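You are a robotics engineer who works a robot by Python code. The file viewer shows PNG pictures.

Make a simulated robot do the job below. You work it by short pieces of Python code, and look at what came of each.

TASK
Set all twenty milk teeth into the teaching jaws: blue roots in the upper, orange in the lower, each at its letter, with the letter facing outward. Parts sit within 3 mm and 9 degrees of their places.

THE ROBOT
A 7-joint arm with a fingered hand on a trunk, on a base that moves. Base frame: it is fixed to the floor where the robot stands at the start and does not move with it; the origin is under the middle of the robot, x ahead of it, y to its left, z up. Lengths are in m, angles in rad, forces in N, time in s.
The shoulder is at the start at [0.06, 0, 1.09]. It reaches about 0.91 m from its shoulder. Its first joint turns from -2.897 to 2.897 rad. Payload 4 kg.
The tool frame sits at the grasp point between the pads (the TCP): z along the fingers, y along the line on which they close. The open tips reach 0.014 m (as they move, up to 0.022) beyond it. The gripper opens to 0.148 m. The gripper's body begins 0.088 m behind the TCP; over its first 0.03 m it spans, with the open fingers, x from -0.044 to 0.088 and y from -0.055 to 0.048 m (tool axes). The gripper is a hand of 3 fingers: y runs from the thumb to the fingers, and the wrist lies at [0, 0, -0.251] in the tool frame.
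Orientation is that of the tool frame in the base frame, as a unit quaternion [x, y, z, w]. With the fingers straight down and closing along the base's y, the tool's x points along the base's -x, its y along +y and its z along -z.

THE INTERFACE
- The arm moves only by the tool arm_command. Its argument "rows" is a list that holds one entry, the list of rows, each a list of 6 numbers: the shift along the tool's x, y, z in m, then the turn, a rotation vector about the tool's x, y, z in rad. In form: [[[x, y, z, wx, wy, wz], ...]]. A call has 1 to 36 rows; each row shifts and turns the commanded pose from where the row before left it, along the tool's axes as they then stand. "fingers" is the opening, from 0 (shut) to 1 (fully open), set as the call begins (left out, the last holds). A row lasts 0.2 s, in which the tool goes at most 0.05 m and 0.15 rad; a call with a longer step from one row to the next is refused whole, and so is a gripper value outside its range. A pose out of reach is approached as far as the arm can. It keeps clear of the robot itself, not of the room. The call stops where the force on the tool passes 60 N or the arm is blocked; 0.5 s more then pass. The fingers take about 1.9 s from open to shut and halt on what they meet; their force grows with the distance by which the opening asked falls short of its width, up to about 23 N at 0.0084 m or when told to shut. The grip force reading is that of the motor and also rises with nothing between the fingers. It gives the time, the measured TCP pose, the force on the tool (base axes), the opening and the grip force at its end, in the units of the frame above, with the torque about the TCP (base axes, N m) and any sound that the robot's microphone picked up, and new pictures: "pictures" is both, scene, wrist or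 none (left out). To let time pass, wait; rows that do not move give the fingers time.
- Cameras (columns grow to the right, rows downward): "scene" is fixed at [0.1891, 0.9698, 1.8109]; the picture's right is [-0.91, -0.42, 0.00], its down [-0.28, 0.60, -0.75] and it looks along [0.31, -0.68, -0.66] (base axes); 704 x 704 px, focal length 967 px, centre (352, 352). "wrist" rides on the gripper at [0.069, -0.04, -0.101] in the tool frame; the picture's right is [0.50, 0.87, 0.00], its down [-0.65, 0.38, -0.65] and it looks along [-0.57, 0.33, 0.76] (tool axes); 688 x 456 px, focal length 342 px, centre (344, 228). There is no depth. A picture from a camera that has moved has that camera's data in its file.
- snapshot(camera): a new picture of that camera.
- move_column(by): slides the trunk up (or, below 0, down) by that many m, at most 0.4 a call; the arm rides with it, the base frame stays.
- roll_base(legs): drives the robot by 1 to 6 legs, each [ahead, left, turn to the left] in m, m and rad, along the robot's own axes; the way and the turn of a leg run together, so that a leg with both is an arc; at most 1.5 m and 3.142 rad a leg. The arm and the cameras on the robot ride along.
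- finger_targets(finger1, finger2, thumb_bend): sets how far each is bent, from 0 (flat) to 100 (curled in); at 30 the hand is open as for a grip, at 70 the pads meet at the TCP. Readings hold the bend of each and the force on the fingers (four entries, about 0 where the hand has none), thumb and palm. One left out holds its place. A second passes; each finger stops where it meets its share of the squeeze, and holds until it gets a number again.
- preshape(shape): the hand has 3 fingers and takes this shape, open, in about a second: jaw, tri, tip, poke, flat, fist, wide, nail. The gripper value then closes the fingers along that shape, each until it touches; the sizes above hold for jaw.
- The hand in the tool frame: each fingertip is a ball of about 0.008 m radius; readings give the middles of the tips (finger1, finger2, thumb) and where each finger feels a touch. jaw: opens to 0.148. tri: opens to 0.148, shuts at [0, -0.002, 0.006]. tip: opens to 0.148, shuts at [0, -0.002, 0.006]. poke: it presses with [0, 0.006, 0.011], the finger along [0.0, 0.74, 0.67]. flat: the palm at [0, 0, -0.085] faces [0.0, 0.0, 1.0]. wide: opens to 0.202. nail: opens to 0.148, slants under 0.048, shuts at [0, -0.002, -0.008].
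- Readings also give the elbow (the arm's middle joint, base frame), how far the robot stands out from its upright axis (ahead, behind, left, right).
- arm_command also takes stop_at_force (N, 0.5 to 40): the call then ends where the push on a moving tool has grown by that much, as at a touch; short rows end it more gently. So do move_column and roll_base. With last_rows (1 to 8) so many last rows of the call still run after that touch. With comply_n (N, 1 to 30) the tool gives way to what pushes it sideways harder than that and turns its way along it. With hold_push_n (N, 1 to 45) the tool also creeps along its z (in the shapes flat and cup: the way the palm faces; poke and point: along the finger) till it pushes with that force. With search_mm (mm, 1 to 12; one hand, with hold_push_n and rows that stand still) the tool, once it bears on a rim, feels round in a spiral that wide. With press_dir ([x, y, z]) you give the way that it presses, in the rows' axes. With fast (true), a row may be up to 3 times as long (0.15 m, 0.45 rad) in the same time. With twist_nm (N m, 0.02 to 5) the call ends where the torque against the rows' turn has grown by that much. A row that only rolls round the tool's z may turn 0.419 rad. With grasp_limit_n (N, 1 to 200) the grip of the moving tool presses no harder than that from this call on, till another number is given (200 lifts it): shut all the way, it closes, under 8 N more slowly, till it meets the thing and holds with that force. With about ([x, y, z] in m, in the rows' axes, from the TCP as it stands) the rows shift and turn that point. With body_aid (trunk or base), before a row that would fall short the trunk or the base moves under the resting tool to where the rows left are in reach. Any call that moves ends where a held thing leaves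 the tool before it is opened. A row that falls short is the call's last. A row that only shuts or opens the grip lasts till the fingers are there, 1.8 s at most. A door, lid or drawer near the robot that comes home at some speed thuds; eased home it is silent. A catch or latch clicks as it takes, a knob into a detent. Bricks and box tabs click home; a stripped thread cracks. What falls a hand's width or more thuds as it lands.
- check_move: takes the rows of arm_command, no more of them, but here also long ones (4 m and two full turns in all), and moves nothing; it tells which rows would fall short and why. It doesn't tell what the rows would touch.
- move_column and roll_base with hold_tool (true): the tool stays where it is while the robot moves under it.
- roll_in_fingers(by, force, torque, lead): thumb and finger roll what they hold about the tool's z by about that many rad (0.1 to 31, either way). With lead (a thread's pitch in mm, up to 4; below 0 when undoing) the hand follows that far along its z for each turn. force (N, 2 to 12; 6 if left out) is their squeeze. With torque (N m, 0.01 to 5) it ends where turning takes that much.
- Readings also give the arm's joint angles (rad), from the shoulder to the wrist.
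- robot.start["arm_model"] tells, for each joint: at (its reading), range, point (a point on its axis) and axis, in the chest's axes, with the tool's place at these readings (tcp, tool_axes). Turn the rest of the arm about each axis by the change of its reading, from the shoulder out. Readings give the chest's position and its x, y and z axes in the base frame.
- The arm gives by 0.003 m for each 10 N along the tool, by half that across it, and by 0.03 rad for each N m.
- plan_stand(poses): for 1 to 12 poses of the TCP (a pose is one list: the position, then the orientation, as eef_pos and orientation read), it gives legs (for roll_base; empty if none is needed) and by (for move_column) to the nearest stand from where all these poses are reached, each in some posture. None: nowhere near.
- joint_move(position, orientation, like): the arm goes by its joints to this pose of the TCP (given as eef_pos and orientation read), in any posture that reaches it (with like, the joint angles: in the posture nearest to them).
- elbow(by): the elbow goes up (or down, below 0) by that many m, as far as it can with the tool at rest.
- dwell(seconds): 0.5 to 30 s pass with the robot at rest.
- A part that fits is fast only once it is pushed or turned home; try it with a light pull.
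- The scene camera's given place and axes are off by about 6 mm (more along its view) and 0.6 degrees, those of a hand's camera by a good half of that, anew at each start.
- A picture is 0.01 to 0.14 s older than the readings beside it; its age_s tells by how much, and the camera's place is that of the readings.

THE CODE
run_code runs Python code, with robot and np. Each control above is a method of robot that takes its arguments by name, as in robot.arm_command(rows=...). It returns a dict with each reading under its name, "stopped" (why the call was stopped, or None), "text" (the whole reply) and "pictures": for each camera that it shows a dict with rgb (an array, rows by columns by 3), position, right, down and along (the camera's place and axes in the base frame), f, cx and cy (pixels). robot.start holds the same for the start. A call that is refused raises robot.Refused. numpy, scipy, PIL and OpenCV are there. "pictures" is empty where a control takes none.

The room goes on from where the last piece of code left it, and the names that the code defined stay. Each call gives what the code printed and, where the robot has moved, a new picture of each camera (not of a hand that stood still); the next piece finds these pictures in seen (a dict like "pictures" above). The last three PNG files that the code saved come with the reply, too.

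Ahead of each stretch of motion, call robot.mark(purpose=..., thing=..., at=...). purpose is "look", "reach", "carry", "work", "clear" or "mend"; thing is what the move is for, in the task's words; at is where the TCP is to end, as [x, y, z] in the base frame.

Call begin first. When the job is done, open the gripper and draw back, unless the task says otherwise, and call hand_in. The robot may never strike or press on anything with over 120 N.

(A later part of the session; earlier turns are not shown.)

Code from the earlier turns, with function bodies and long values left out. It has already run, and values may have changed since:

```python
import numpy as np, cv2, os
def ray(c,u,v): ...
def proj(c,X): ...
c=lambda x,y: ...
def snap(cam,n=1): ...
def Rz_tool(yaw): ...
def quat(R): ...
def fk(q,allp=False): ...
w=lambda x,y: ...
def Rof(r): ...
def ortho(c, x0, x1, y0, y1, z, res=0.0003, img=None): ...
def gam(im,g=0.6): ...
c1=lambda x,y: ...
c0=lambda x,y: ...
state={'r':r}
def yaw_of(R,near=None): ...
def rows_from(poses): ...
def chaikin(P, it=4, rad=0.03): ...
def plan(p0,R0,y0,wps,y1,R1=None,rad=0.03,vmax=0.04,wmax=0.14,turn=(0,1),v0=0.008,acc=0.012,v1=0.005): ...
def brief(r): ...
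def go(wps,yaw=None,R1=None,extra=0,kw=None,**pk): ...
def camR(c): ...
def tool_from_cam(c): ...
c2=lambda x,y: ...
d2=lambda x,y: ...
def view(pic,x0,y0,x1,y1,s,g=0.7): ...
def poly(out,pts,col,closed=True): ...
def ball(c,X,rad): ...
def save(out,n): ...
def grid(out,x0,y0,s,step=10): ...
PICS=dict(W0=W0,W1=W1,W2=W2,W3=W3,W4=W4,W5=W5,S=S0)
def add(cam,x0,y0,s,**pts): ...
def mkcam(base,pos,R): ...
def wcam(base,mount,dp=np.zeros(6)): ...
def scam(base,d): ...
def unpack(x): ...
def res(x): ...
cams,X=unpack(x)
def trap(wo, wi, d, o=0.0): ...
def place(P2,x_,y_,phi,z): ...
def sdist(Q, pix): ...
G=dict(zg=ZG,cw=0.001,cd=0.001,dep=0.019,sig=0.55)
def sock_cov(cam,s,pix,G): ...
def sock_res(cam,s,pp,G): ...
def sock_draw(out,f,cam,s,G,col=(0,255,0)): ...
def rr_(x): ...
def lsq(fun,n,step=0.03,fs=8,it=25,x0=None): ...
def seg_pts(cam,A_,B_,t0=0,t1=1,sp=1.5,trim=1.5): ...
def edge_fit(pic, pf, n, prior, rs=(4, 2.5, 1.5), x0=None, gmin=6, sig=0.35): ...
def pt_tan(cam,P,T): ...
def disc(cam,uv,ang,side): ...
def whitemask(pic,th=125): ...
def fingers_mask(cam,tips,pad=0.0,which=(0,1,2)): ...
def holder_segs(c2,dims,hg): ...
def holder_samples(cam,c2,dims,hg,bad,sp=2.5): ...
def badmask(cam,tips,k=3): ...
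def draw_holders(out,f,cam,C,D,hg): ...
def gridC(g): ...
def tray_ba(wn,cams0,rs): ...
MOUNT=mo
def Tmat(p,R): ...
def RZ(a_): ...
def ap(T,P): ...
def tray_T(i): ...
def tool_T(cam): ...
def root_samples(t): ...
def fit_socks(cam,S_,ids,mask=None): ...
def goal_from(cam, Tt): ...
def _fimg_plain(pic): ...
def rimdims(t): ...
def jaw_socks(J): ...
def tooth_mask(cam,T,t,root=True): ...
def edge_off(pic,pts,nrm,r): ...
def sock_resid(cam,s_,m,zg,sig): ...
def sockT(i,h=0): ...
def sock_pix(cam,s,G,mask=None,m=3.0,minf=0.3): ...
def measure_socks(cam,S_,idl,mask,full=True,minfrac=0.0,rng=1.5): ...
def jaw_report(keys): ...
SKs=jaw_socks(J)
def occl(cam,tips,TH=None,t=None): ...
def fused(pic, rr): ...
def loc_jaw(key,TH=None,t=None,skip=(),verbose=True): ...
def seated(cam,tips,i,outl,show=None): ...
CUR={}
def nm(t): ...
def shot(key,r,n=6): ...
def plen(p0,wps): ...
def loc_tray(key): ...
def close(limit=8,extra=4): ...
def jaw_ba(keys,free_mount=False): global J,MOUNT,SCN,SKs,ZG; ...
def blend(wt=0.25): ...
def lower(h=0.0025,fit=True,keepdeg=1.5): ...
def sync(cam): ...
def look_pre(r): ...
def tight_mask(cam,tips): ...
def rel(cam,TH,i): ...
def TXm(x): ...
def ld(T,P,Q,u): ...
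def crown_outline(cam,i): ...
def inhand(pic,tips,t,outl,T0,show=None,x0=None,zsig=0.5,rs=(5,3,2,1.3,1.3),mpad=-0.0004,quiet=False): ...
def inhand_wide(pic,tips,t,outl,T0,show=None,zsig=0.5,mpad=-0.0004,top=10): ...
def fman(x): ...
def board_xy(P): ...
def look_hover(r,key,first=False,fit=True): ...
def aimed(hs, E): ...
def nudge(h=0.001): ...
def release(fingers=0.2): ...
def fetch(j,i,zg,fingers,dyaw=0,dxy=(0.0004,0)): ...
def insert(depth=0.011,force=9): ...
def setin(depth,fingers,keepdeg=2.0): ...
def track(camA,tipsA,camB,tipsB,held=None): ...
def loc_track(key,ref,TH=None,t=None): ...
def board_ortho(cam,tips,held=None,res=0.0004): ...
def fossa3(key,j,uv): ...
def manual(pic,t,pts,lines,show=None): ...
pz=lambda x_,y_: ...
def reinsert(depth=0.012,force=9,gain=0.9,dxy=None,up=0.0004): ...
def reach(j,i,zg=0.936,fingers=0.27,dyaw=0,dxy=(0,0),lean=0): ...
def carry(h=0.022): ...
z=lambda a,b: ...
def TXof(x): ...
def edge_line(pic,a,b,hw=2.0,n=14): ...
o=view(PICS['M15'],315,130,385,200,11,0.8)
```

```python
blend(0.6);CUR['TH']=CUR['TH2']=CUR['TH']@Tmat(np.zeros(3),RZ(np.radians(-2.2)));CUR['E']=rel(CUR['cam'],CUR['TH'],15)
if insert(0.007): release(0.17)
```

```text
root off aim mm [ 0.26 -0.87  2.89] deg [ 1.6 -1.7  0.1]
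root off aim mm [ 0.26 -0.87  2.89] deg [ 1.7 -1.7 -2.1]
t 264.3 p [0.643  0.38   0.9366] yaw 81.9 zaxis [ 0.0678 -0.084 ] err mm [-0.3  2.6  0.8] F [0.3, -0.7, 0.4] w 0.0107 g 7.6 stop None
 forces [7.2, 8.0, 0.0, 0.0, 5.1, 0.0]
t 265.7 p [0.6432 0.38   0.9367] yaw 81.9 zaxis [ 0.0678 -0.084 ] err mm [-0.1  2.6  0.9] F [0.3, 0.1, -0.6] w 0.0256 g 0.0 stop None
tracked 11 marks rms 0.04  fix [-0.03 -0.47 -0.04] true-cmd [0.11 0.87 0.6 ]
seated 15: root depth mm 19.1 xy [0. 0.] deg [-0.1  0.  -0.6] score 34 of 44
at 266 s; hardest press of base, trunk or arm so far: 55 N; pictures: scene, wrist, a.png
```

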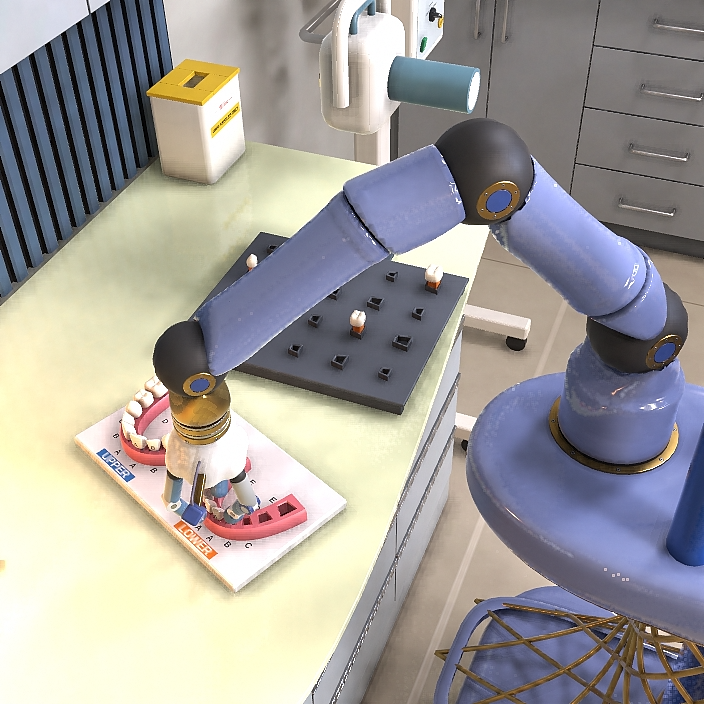

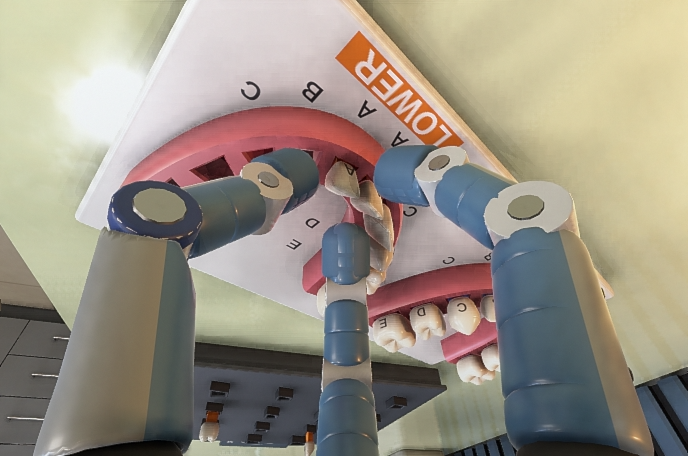

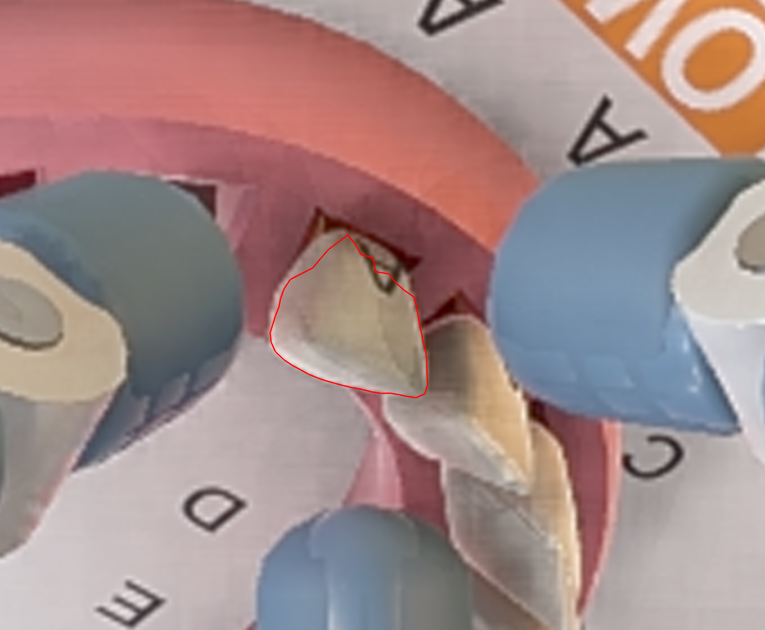

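```python
fetch(6,16,0.9338,0.20,dxy=(0.0002,0.0005))
```

```text
t 269.7 p [ 0.7673 -0.0669  0.935 ] yaw 181.8 zaxis [0.004  0.0001] err mm [-3.9  1.5  1.2] F [-1.3, 0.0, 0.5] w 0.0294 g 0.1 stop None
 chest [0.1914, 0.0615, 1.0911]
tray fix [ 0.72 -0.72  0.18 -0.55 -1.3  -1.59] true-cmd [-3.03  1.09  1.15] score 287 of 418
hand - target mm [-3.03  1.09  1.15] tips [[0.0194, 0.012, 0.0058], [-0.0205, 0.0115, 0.0055], [-0.0006, -0.0226, 0.0056]]
t 271.1 p [ 0.7708 -0.0679  0.9329] yaw 181.8 zaxis [0.004  0.0001] err mm [-0.1  0.2 -0.9] F [-0.6, 0.5, 0.0] w 0.0094 g 8.1 stop None
 forces [7.6, 7.7, 0.0, 0.1, 6.2, 0.0] tips [[0.0108, 0.006, 0.0059], [-0.011, 0.0054, 0.0059], [0.0002, -0.0118, 0.0062]] touch [[0.0058, 0.0034, 0.0068], [-0.005, 0.0042, 0.0053], [0.0, -0.0061, 0.0044]]
t 275.5 p [0.6301 0.3773 0.9639] yaw 102.6 zaxis [-0.0025 -0.0031] err mm [ 3.5  0.8 -1.4] F [1.0, -0.2, -0.3] w 0.0095 g 7.8 stop None
in hand: shift mm [-0.43 -0.84  0.24] turn deg [ 2.9 -0.3  4.3] score 73 of 100 root at [-0.75 -0.4  31.63]
jaw fix [-1.31 -0.1  -0.08 -0.06  0.31 -0.19] true-cmd [ 3.11  0.65 -2.27] 16(-0.2,-0.1) 17(0.0,0.1) 18(0.1,0.0) 19(-0.0,-0.1)
 target socket seen at [0.09 0.03 0.04] part 0.96
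root off aim mm [-0.2 -2.4 20. ] deg [ 3.2 -0.4  4.4]
at 276 s; hardest press of base, trunk or arm so far: 55 N; pictures: scene, wrist, pre.png, a.png
```

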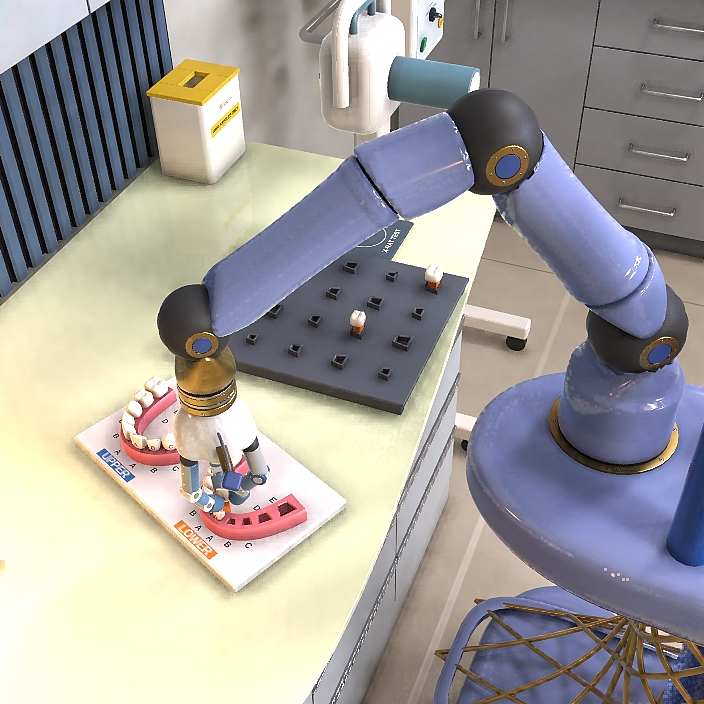

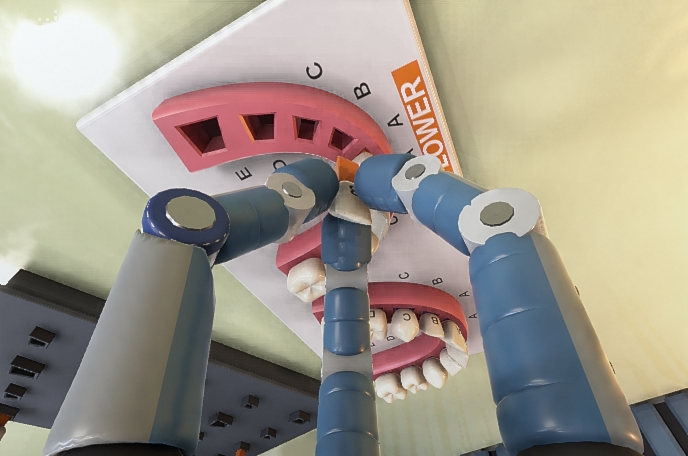

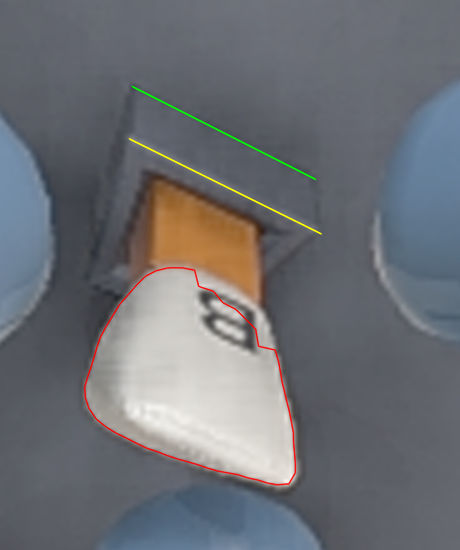

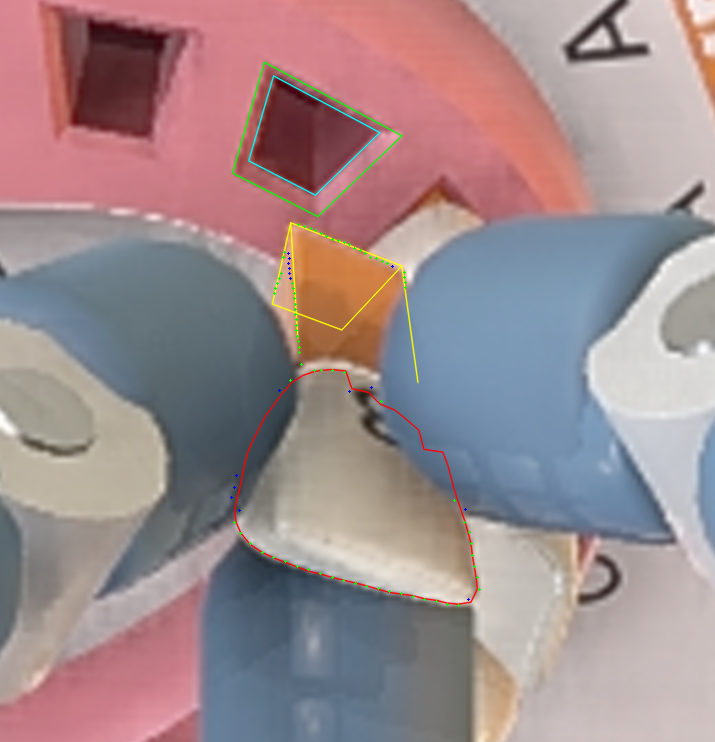

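```python
lower(h=0.0045,keepdeg=2.0)
o=view(PICS['M16'],315,130,385,200,11,0.8);save(o[0],'z.png')
V=root_samples('LB')[3];cam=wcam(PICS['M16'],MOUNT);u=proj(cam,ap(tool_T(cam)@CUR['TH'],V));edge_line(PICS['M16'],u[1],u[0]);
```

```text
t 276.8 p [0.6256 0.3743 0.9487] yaw 98.3 zaxis [0.0197 0.0014] err mm [-1.  -2.6  1.2] F [-0.1, 0.4, 0.2] w 0.0094 g 8.4 stop None
in hand: shift mm [-0.54 -0.89 -0.02] turn deg [ 3.  -0.   2.7] score 72 of 98 root at [-0.99 -0.37 31.89]
tracked 8 marks rms 0.02 16(-0.4,0.6) 17(-0.0,0.1) 18(-0.0,-0.0) 19(0.1,0.0) fix [-0.09  0.91 -0.05] true-cmd [-1.86 -1.56  0.93]
root off aim mm [-0.9   2.27  5.43] deg [ 2.  -0.4  0.1]
[ 0.1  0.  -0.2 -0.1 -0.1  0.1  0.2  0.3  0.   0.2  0.3  0.4  0.4  0.3] [41. 82. 79. 73. 77. 75. 75. 81. 88. 69. 63. 52. 53. 46.] angle 1.9 deg, offset 0.12
at 277 s; hardest press of base, trunk or arm so far: 55 N; pictures: scene, wrist, a.png, z.png
```

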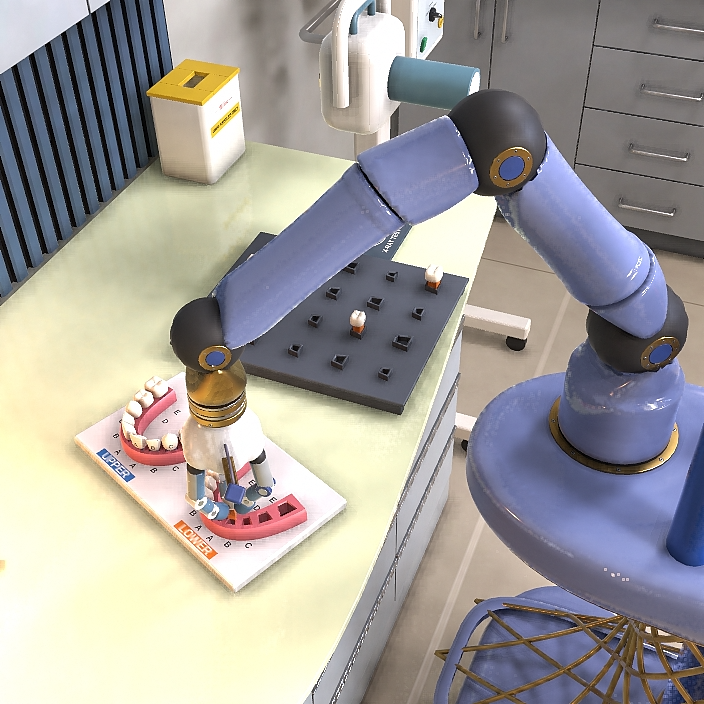

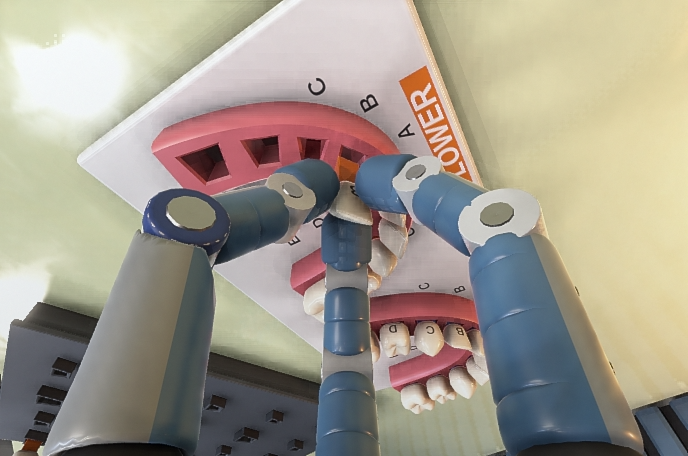

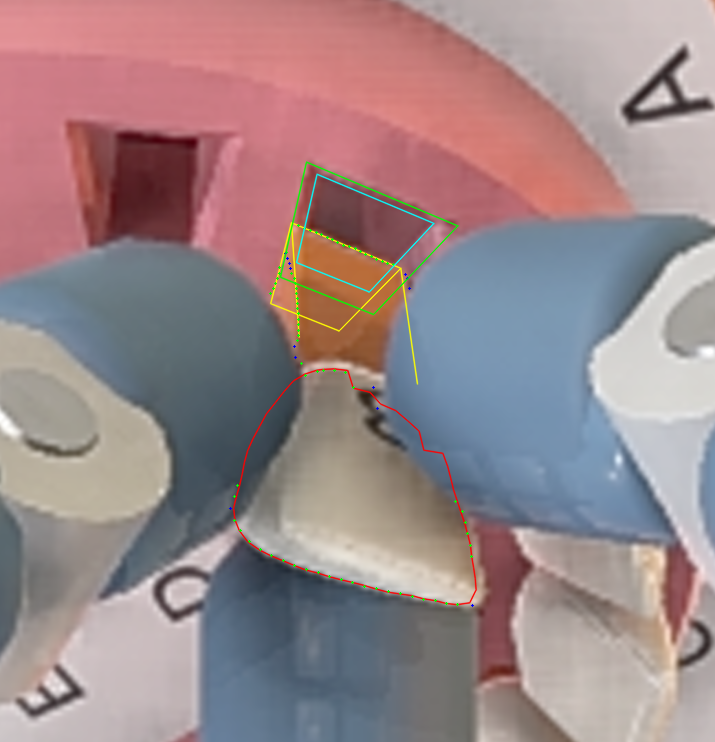

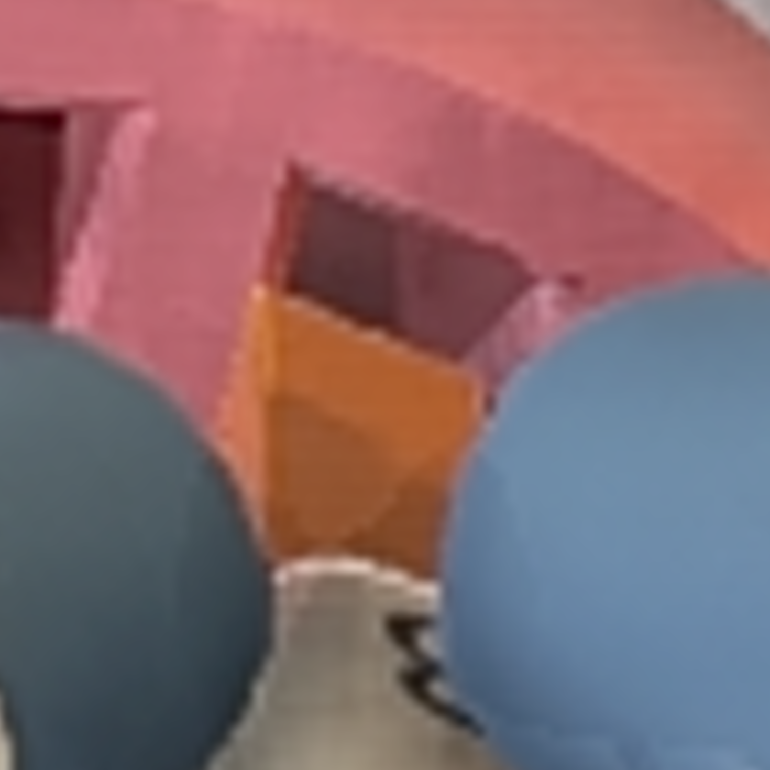

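```python
blend(0.6);CUR['TH']=CUR['TH2']=CUR['TH']@Tmat(np.zeros(3),RZ(np.radians(-1.6)));CUR['E']=rel(CUR['cam'],CUR['TH'],16)
if insert(0.008): release(0.18)
```

```text
root off aim mm [-1.04  2.26  5.28] deg [ 2.  -0.4  0.1]
root off aim mm [-1.04  2.26  5.28] deg [ 2.  -0.3 -1.5]
t 278.5 p [0.6279 0.3781 0.9371] yaw 99.2 zaxis [ 0.0171 -0.0015] err mm [1.2 1.2 1.9] F [0.7, -0.4, 0.2] w 0.0096 g 7.7 stop None
 forces [8.7, 9.6, 0.0, 0.0, 5.7, 0.1]
t 279.7 p [0.628  0.3783 0.9368] yaw 99.2 zaxis [0.0169 0.0014] err mm [1.3 1.4 1.6] F [0.2, -0.6, -0.1] w 0.0275 g 0.1 stop None
tracked 5 marks rms 0.02  fix [-0.46 -0.62 -0.23] true-cmd [ 0.77  0.56 -0.1 ]
seated 16: root depth mm 18.9 xy [ 0.  -0.1] deg [ 0.2 -0.1 -0.6] score 54 of 59
at 280 s; hardest press of base, trunk or arm so far: 55 N; pictures: scene, wrist, a.png
```

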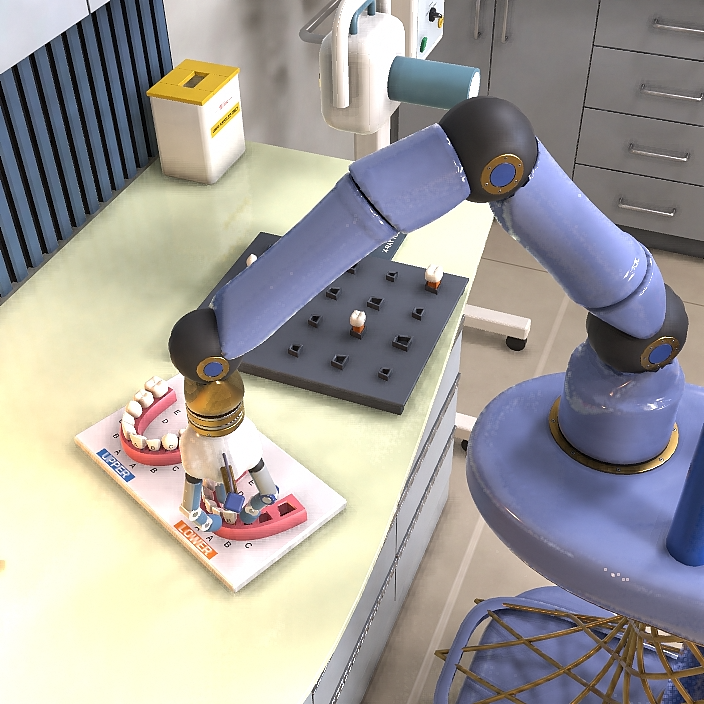

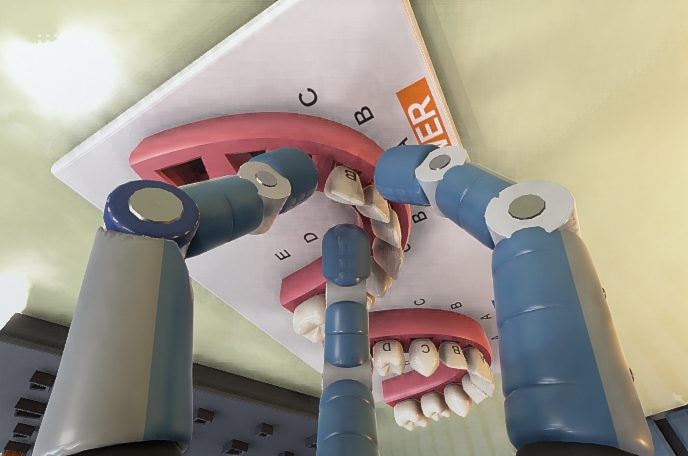

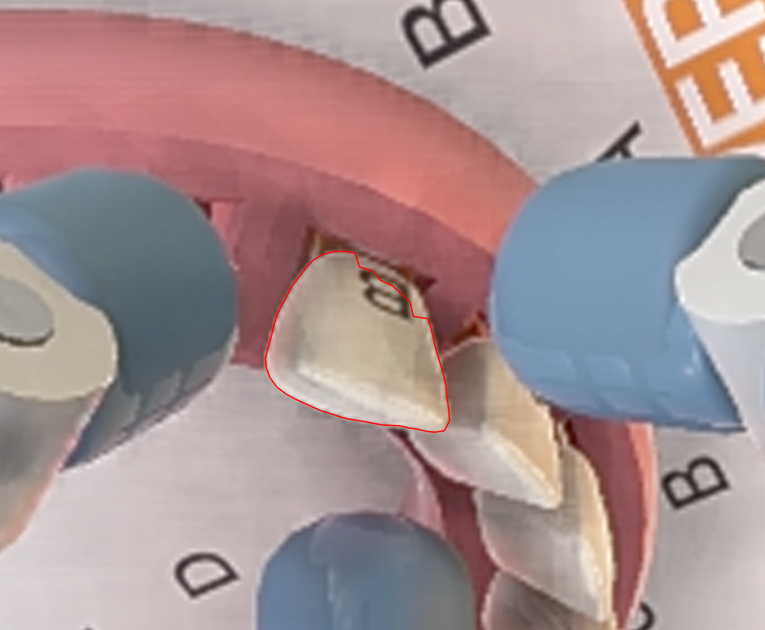

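```python
fetch(5,17,0.9342,0.22,dxy=(0.0002,0.0004))
```

```text
t 283.8 p [ 0.8356 -0.0689  0.9358] yaw 181.8 zaxis [-0.002 -0.002] err mm [-3.5 -3.3  1.6] F [-0.8, 0.1, 0.1] w 0.0338 g 0.0 stop None
 chest [0.1914, 0.0615, 1.0909]
tray fix [ 0.15  0.44 -0.4   0.81  0.23  0.05] true-cmd [-2.6  -2.13  0.99] score 242 of 323
hand - target mm [-2.6  -2.13  0.99] tips [[0.0208, 0.0121, 0.0059], [-0.0207, 0.0124, 0.0056], [-0.0001, -0.0235, 0.0042]]
t 285.3 p [ 0.8388 -0.0647  0.9341] yaw 181.8 zaxis [-0.002 -0.002] err mm [ 0.   0.6 -0.1] F [-0.4, 0.4, 0.1] w 0.0109 g 8.2 stop None
 forces [8.0, 8.0, 0.0, 0.0, 7.2, 0.1] tips [[0.0112, 0.006, 0.0065], [-0.0134, 0.0075, 0.0056], [-0.0002, -0.013, 0.0057]] touch [[0.0046, 0.0039, 0.0065], [-0.008, 0.0047, 0.0067], [-0.0006, -0.0086, 0.0055]]
t 289.9 p [0.6119 0.3715 0.9651] yaw 121.6 zaxis [0.002  0.0035] err mm [ 1.3  1.8 -0.6] F [0.5, -0.2, -0.1] w 0.0123 g 7.4 stop None
  next best by 1: [-1.3 -0.7  0.3  1.  -1.  -0.1]
in hand: shift mm [-2.28 -0.33  0.61] turn deg [ 2.  -3.7  2.4] score 72 of 101 root at [-1.12 -0.49 31.62]
jaw fix [-0.16 -0.08  0.02 -0.04 -0.08 -0.03] true-cmd [ 1.2   2.02 -1.27] 17(-0.2,0.1) 18(-0.0,-0.0) 19(0.1,-0.0)
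 target socket seen at [ 0.    0.09 -0.58] part 0.92
root off aim mm [ 0.68 -1.51 21.4 ] deg [ 1.7 -3.7  2.6]
at 290 s; hardest press of base, trunk or arm so far: 55 N; pictures: scene, wrist, pre.png, a.png
```

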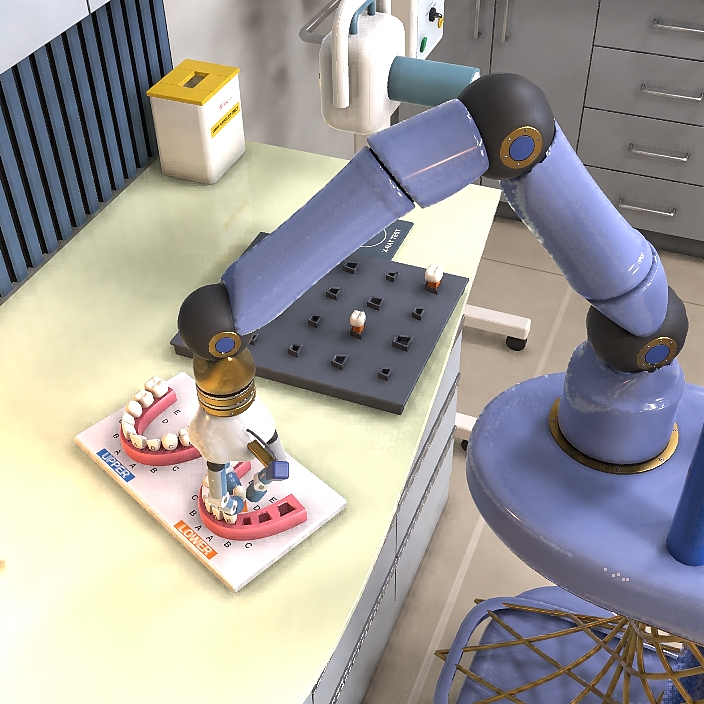

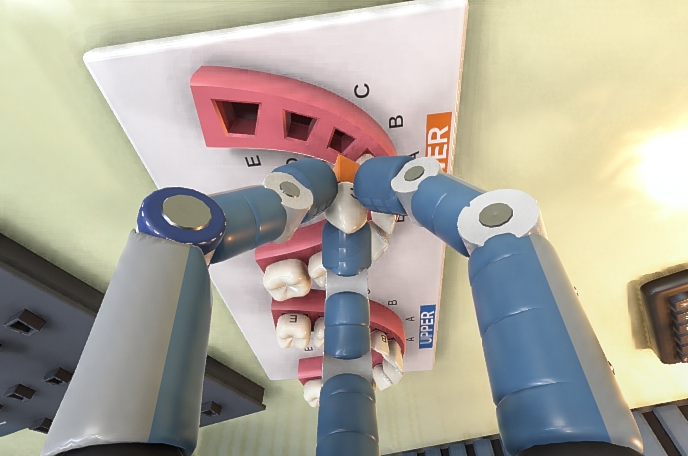

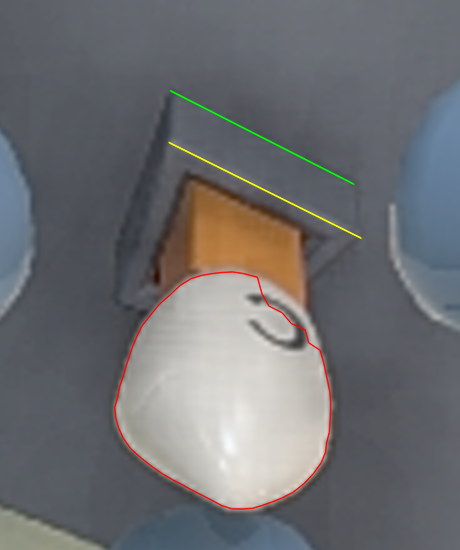

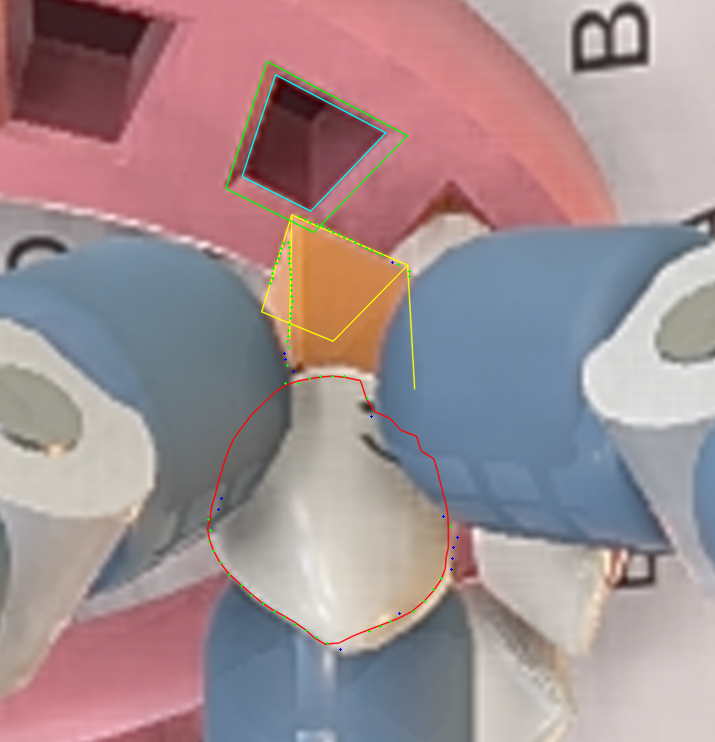

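```python
pic=PICS['H17'];ims=[]
for x0 in [CUR['x'],np.array([-1.3,-0.7,0.3,1.,-1.,-0.1]),np.array([-1.,-0.7,0.8,2.,-1.,-1])]:
    o=view(pic,315,145,380,245,7,0.9);T2,x2=inhand(pic,state['r']['fingertips'],'LC',CUR['outl'],CUR['T0'],o,x0=x0,rs=(1.2,1.0));ims.append(o[0]);print(inhand.score)
save(np.hstack(ims),'a.png')
o=view(pic,315,145,380,245,9,1.0);save(o[0],'z.png')
```

```text
in hand: shift mm [-2.3  -0.27  0.6 ] turn deg [ 1.9 -3.7  2.1] score 73 of 99 root at [-1.14 -0.49 31.63]
33.284870913288664
in hand: shift mm [-1.37 -0.71  0.28] turn deg [ 1.  -1.  -0.1] score 67 of 94 root at [-1.45  0.38 32.01]
29.615253430899067
in hand: shift mm [-1.35 -0.72  0.31] turn deg [ 1.3 -1.  -0.4] score 68 of 95 root at [-1.43  0.28 31.97]
29.724461629761024
at 290 s; hardest press of base, trunk or arm so far: 55 N; pictures: a.png, z.png
```

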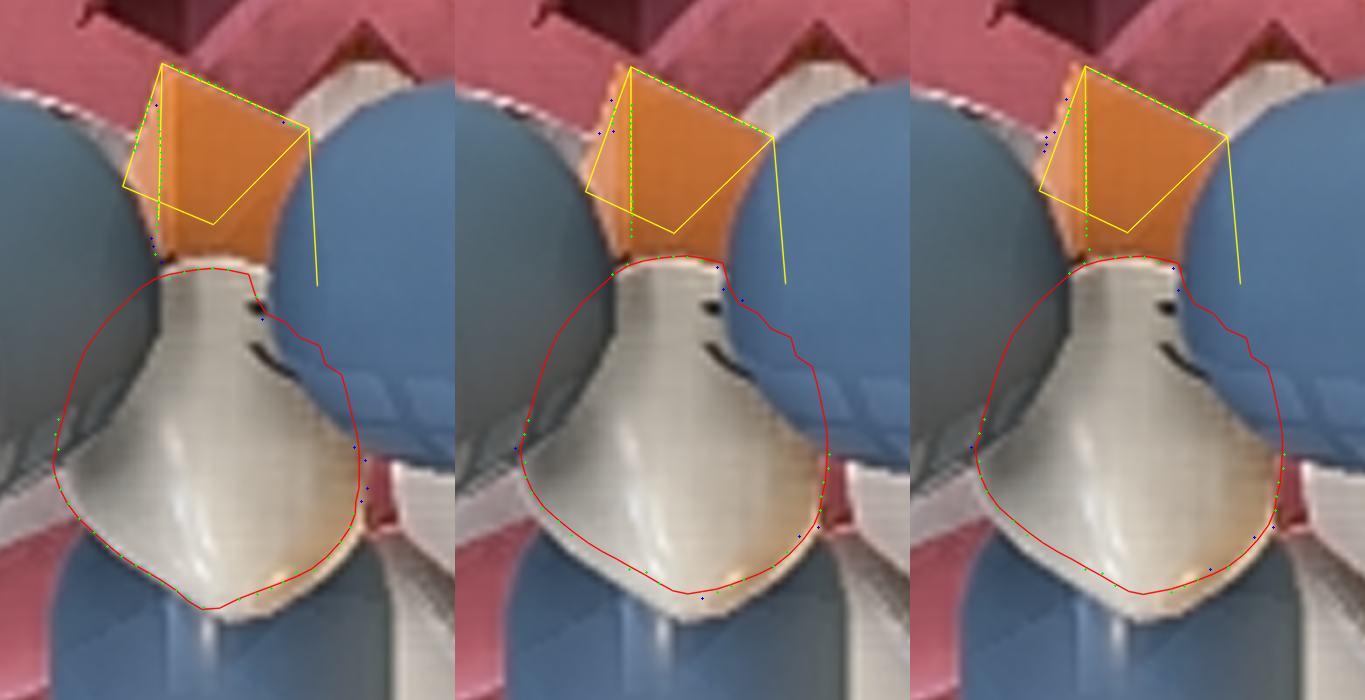

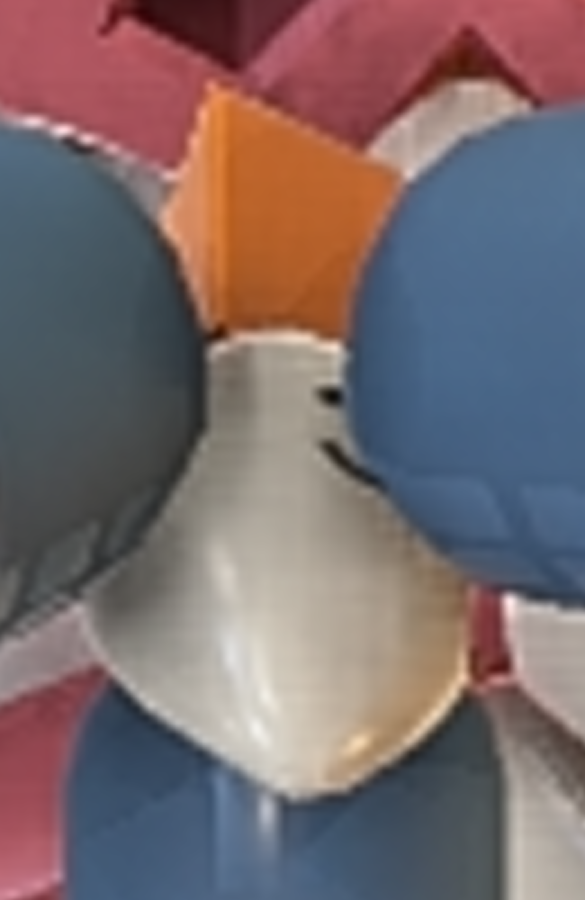

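```python
V=root_samples('LC')[3];up=np.array([0,0,0.015]);z=lambda a,b:(315+a/9,145+b/9)
tip=fossa3('P17',5,(351.6,230.6));print('tip',(tip*1e3).round(1))
p_,d_=ray(cams['P17'],342.4,184.6);Q=ap(np.linalg.inv(tray_T(5)),p_+d_*np.linspace(0.1,0.18,4000)[:,None]);neck=Q[np.linalg.norm(Q[:,:2]-V[1,:2],axis=1).argmin()];print('neck',(neck*1e3).round(1),V[1]*1e3)
T,x=manual(pic,'LC',[(V[1],z(215,80),0.4),(tip,z(297,798),0.6),(neck,z(217,338),0.8)],[(V[1],V[0],z(370,158),0.25),(V[1],V[0],z(245,94),0.25),(V[1],V[2],z(168,200),0.3),(V[1],V[1]+up,z(218,320),0.4)])
o=view(pic,315,145,380,245,7,0.9);W_=tool_T(wcam(pic,MOUNT))@T;cam=wcam(pic,MOUNT);poly(o[0],o[1](proj(cam,ap(W_,V))),(255,255,0));poly(o[0],o[1](proj(cam,ap(W_,CUR['outl'][0]))),(255,0,0));save(o[0],'a.png');rel(CUR['cam'],T,17);
```

```text
tip [ 0.6 -0.9 41.3]
neck [ 4.7  5.3 21.3] [4.7057 5.1844 0.    ]
manual [-2.11 -0.49  0.56  2.54 -3.05 -1.83] [ 0.4 -0.2  0.1 -1.  -0.2  1.9 -0.  -0.   0.2  0.1  0.6  0.4 -0.5 -0.2] [-1.2  -0.52 31.68]
root off aim mm [ 0.6  -1.48 21.34] deg [ 2.2 -3.1 -1.7]
at 290 s; hardest press of base, trunk or arm so far: 55 N; pictures: a.png
```

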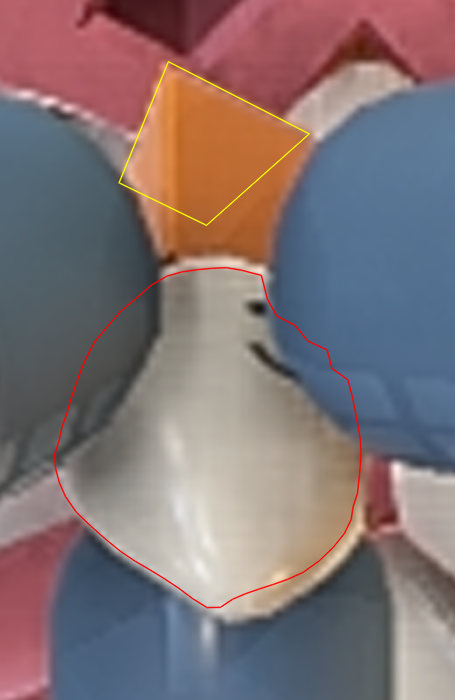

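```python
CUR['TH'],CUR['x']=T,x;CUR['TH2']=T.copy()
lower(h=0.0045,keepdeg=2.0,fit=False)
o=view(PICS['M17'],315,130,385,200,11,0.8);cam=wcam(PICS['M17'],MOUNT);u=proj(cam,ap(tool_T(cam)@CUR['TH'],V));poly(o[0],o[1](u),(255,255,0));sock_draw(*o,CUR['cam'],SKs[17],G);save(o[0],'a.png')
edge_line(PICS['M17'],u[1],u[0]);
```

```text
t 291.3 p [0.611  0.3724 0.948 ] yaw 123.3 zaxis [ 0.0265 -0.0098] err mm [1.3 1.5 0.5] F [0.5, -0.2, 0.0] w 0.0134 g 8.0 stop None
tracked 2 marks rms 0.01 17(-0.1,0.1) 18(0.0,0.0) 19(0.0,0.1) fix [ 0.29 -0.48  0.1 ] true-cmd [ 1.54  0.61 -0.37]
root off aim mm [-0.11 -1.34  4.13] deg [ 1.5 -1.7  0. ]
[0.5 0.4 0.5 0.4 0.5 0.4 0.4 0.2 0.2 0.2 0.2 0.2 0.1 0. ] [96. 85. 78. 82. 71. 62. 61. 58. 63. 56. 57. 45. 46. 40.] angle -1.5 deg, offset 0.30
at 291 s; hardest press of base, trunk or arm so far: 55 N; pictures: scene, wrist, a.png
```

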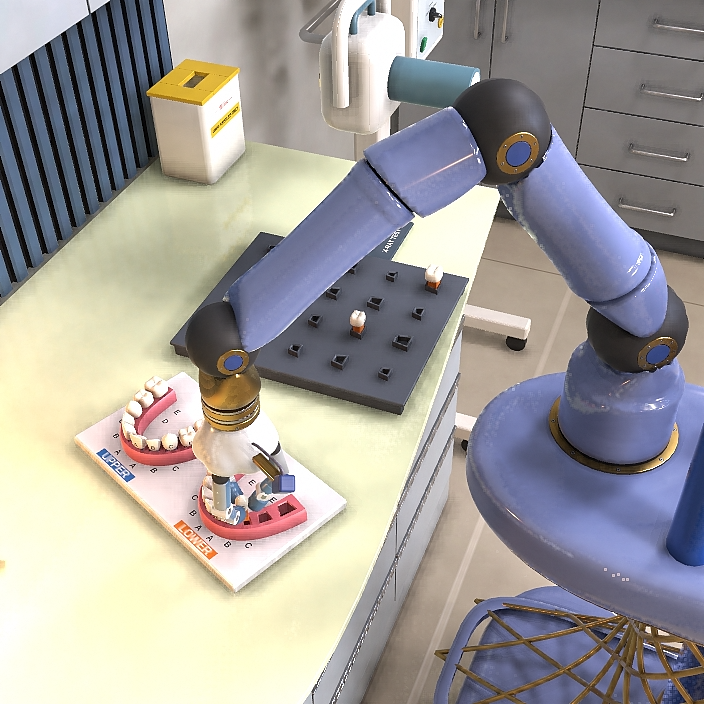

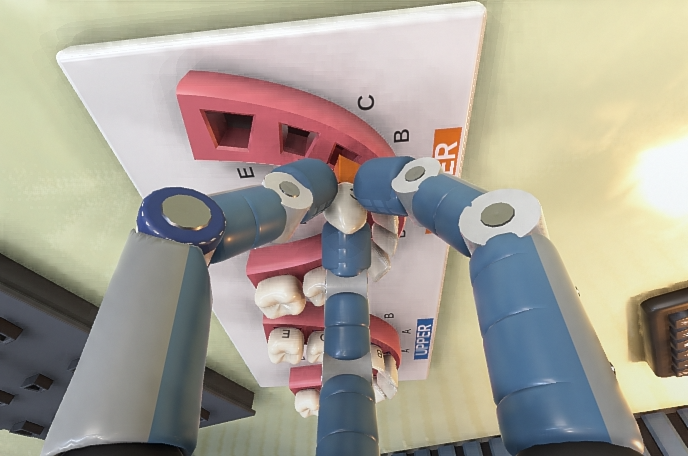

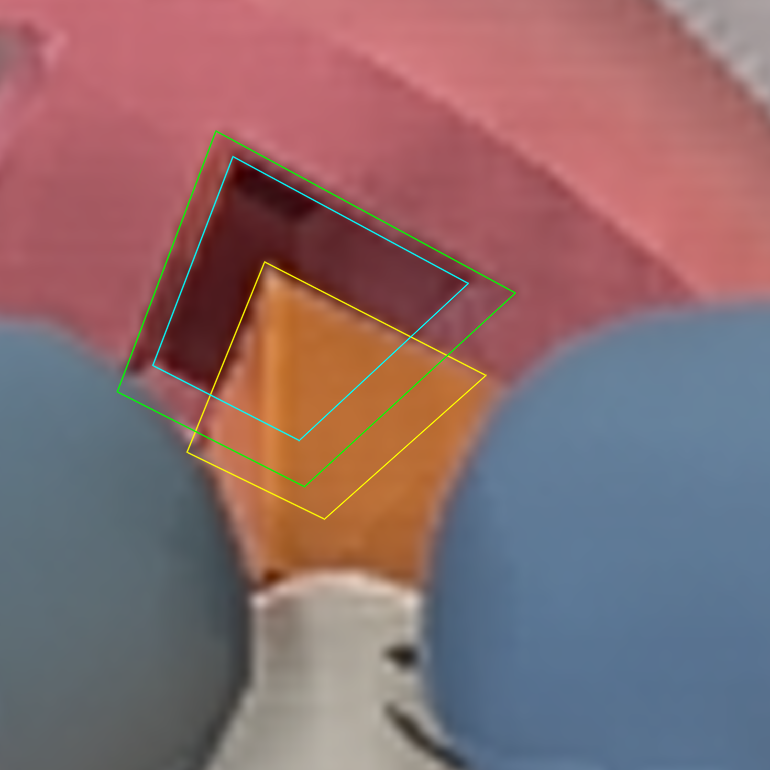

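```python
CUR['TH']=CUR['TH2']=CUR['TH']@Tmat(np.array([-0.0001,-0.00025,0]),RZ(np.radians(1.0)));CUR['E']=rel(CUR['cam'],CUR['TH'],17)
if insert(0.009): release(0.19)
```

```text
root off aim mm [-0.21 -1.59  4.12] deg [ 1.5 -1.7  1. ]
t 292.9 p [0.6125 0.3699 0.9331] yaw 122.3 zaxis [ 0.0306 -0.0191] err mm [ 2.7 -1.  -0.9] F [0.4, 0.5, -0.7] w 0.0134 g 8.0 stop None
 forces [8.0, 8.5, 0.1, 0.1, 5.8, 0.0]
t 294.3 p [0.6126 0.37   0.9334] yaw 122.3 zaxis [ 0.0306 -0.0191] err mm [ 2.8 -0.9 -0.6] F [-0.2, -0.5, -0.3] w 0.0287 g 0.1 stop None
tracked 1 marks rms 0.03 19(-0.2,0.2) fix [-1.29  0.68 -0.25] true-cmd [ 0.82 -0.64 -0.37]
seated 17: root depth mm 19.1 xy [-0.  0.] deg [ 0.2 -0.2  0.7] score 56 of 60
at 294 s; hardest press of base, trunk or arm so far: 55 N; pictures: scene, wrist, a.png
```

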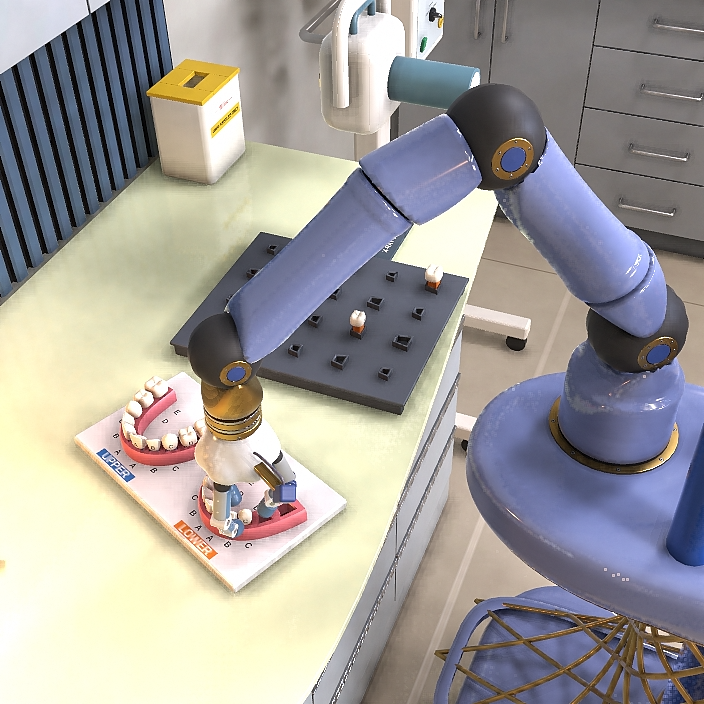

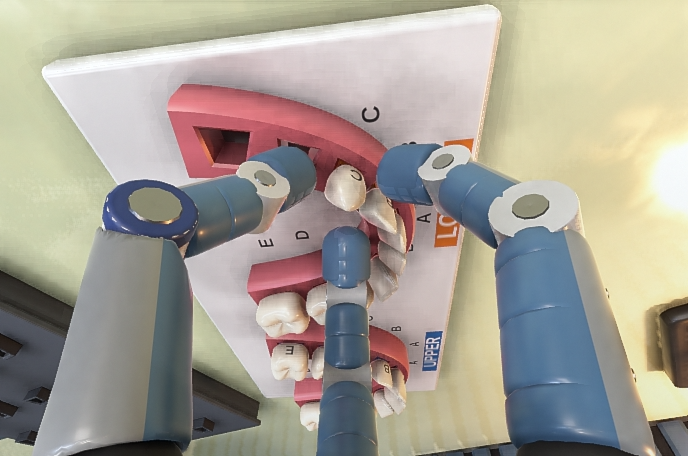

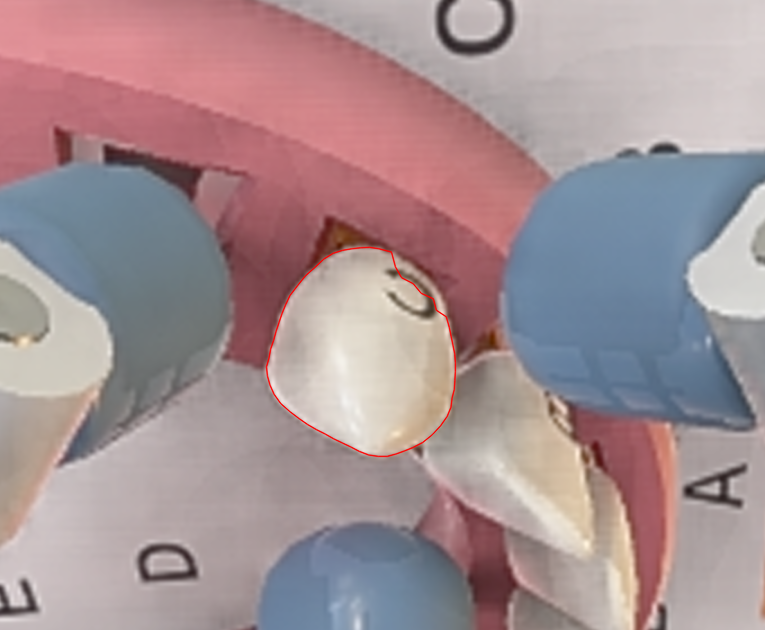

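```python
fetch(13,18,0.935,0.26,dxy=(0.0002,0.0005))
```

```text
t 298.0 p [ 0.6285 -0.0039  0.9368] yaw 182.2 zaxis [0.002 0.002] err mm [-4.1 -0.1  1.8] F [0.5, 0.5, 0.1] w 0.0387 g 0.0 stop None
 chest [0.1914, 0.0616, 1.0911]
tray fix [ 0.64  0.27 -0.19 -1.11 -0.16  0.51] true-cmd [-3.49  0.57  1.13] score 475 of 586
hand - target mm [-3.49  0.57  1.13] tips [[0.0241, 0.013, 0.0058], [-0.0223, 0.0132, 0.0061], [0.0003, -0.0278, 0.0061]]
t 299.4 p [ 0.633  -0.0022  0.9362] yaw 182.1 zaxis [0.002 0.002] err mm [0.7 1.3 1.2] F [0.4, 0.1, -0.1] w 0.0194 g 8.5 stop None
 forces [6.2, 6.1, 0.1, 0.0, 5.6, 0.0] tips [[0.0142, 0.0077, 0.0063], [-0.0153, 0.0076, 0.0065], [0.0004, -0.0166, 0.0048]] touch [[0.0085, 0.0063, 0.0062], [-0.0096, 0.0056, 0.0057], [-0.0001, -0.0111, 0.006]]
t 303.4 p [0.5971 0.3559 0.9652] yaw 136.3 zaxis [-0.0007 -0.0019] err mm [ 3.  -0.1 -1.3] F [0.1, 0.5, 0.5] w 0.0202 g 7.9 stop None
  next best by 7: [ 0.8  0.6 -0.1 -1.9  1.8 -3.6]
in hand: shift mm [0.89 0.6  0.01] turn deg [-3.3  1.9 -1.8] score 96 of 120 root at [-0.5   1.09 33.03]
jaw fix [-0.5   0.59  0.33  0.08  0.08  0.07] true-cmd [ 2.62  0.19 -0.46] 18(0.1,0.0) 19(-0.0,-0.0)
 target socket seen at [-0.02 -0.03 -0.12] part 0.89
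root off aim mm [-1.62 -2.67 21.61] deg [-3.1  1.8 -2. ]
at 303 s; hardest press of base, trunk or arm so far: 55 N; pictures: scene, wrist, pre.png, a.png
```

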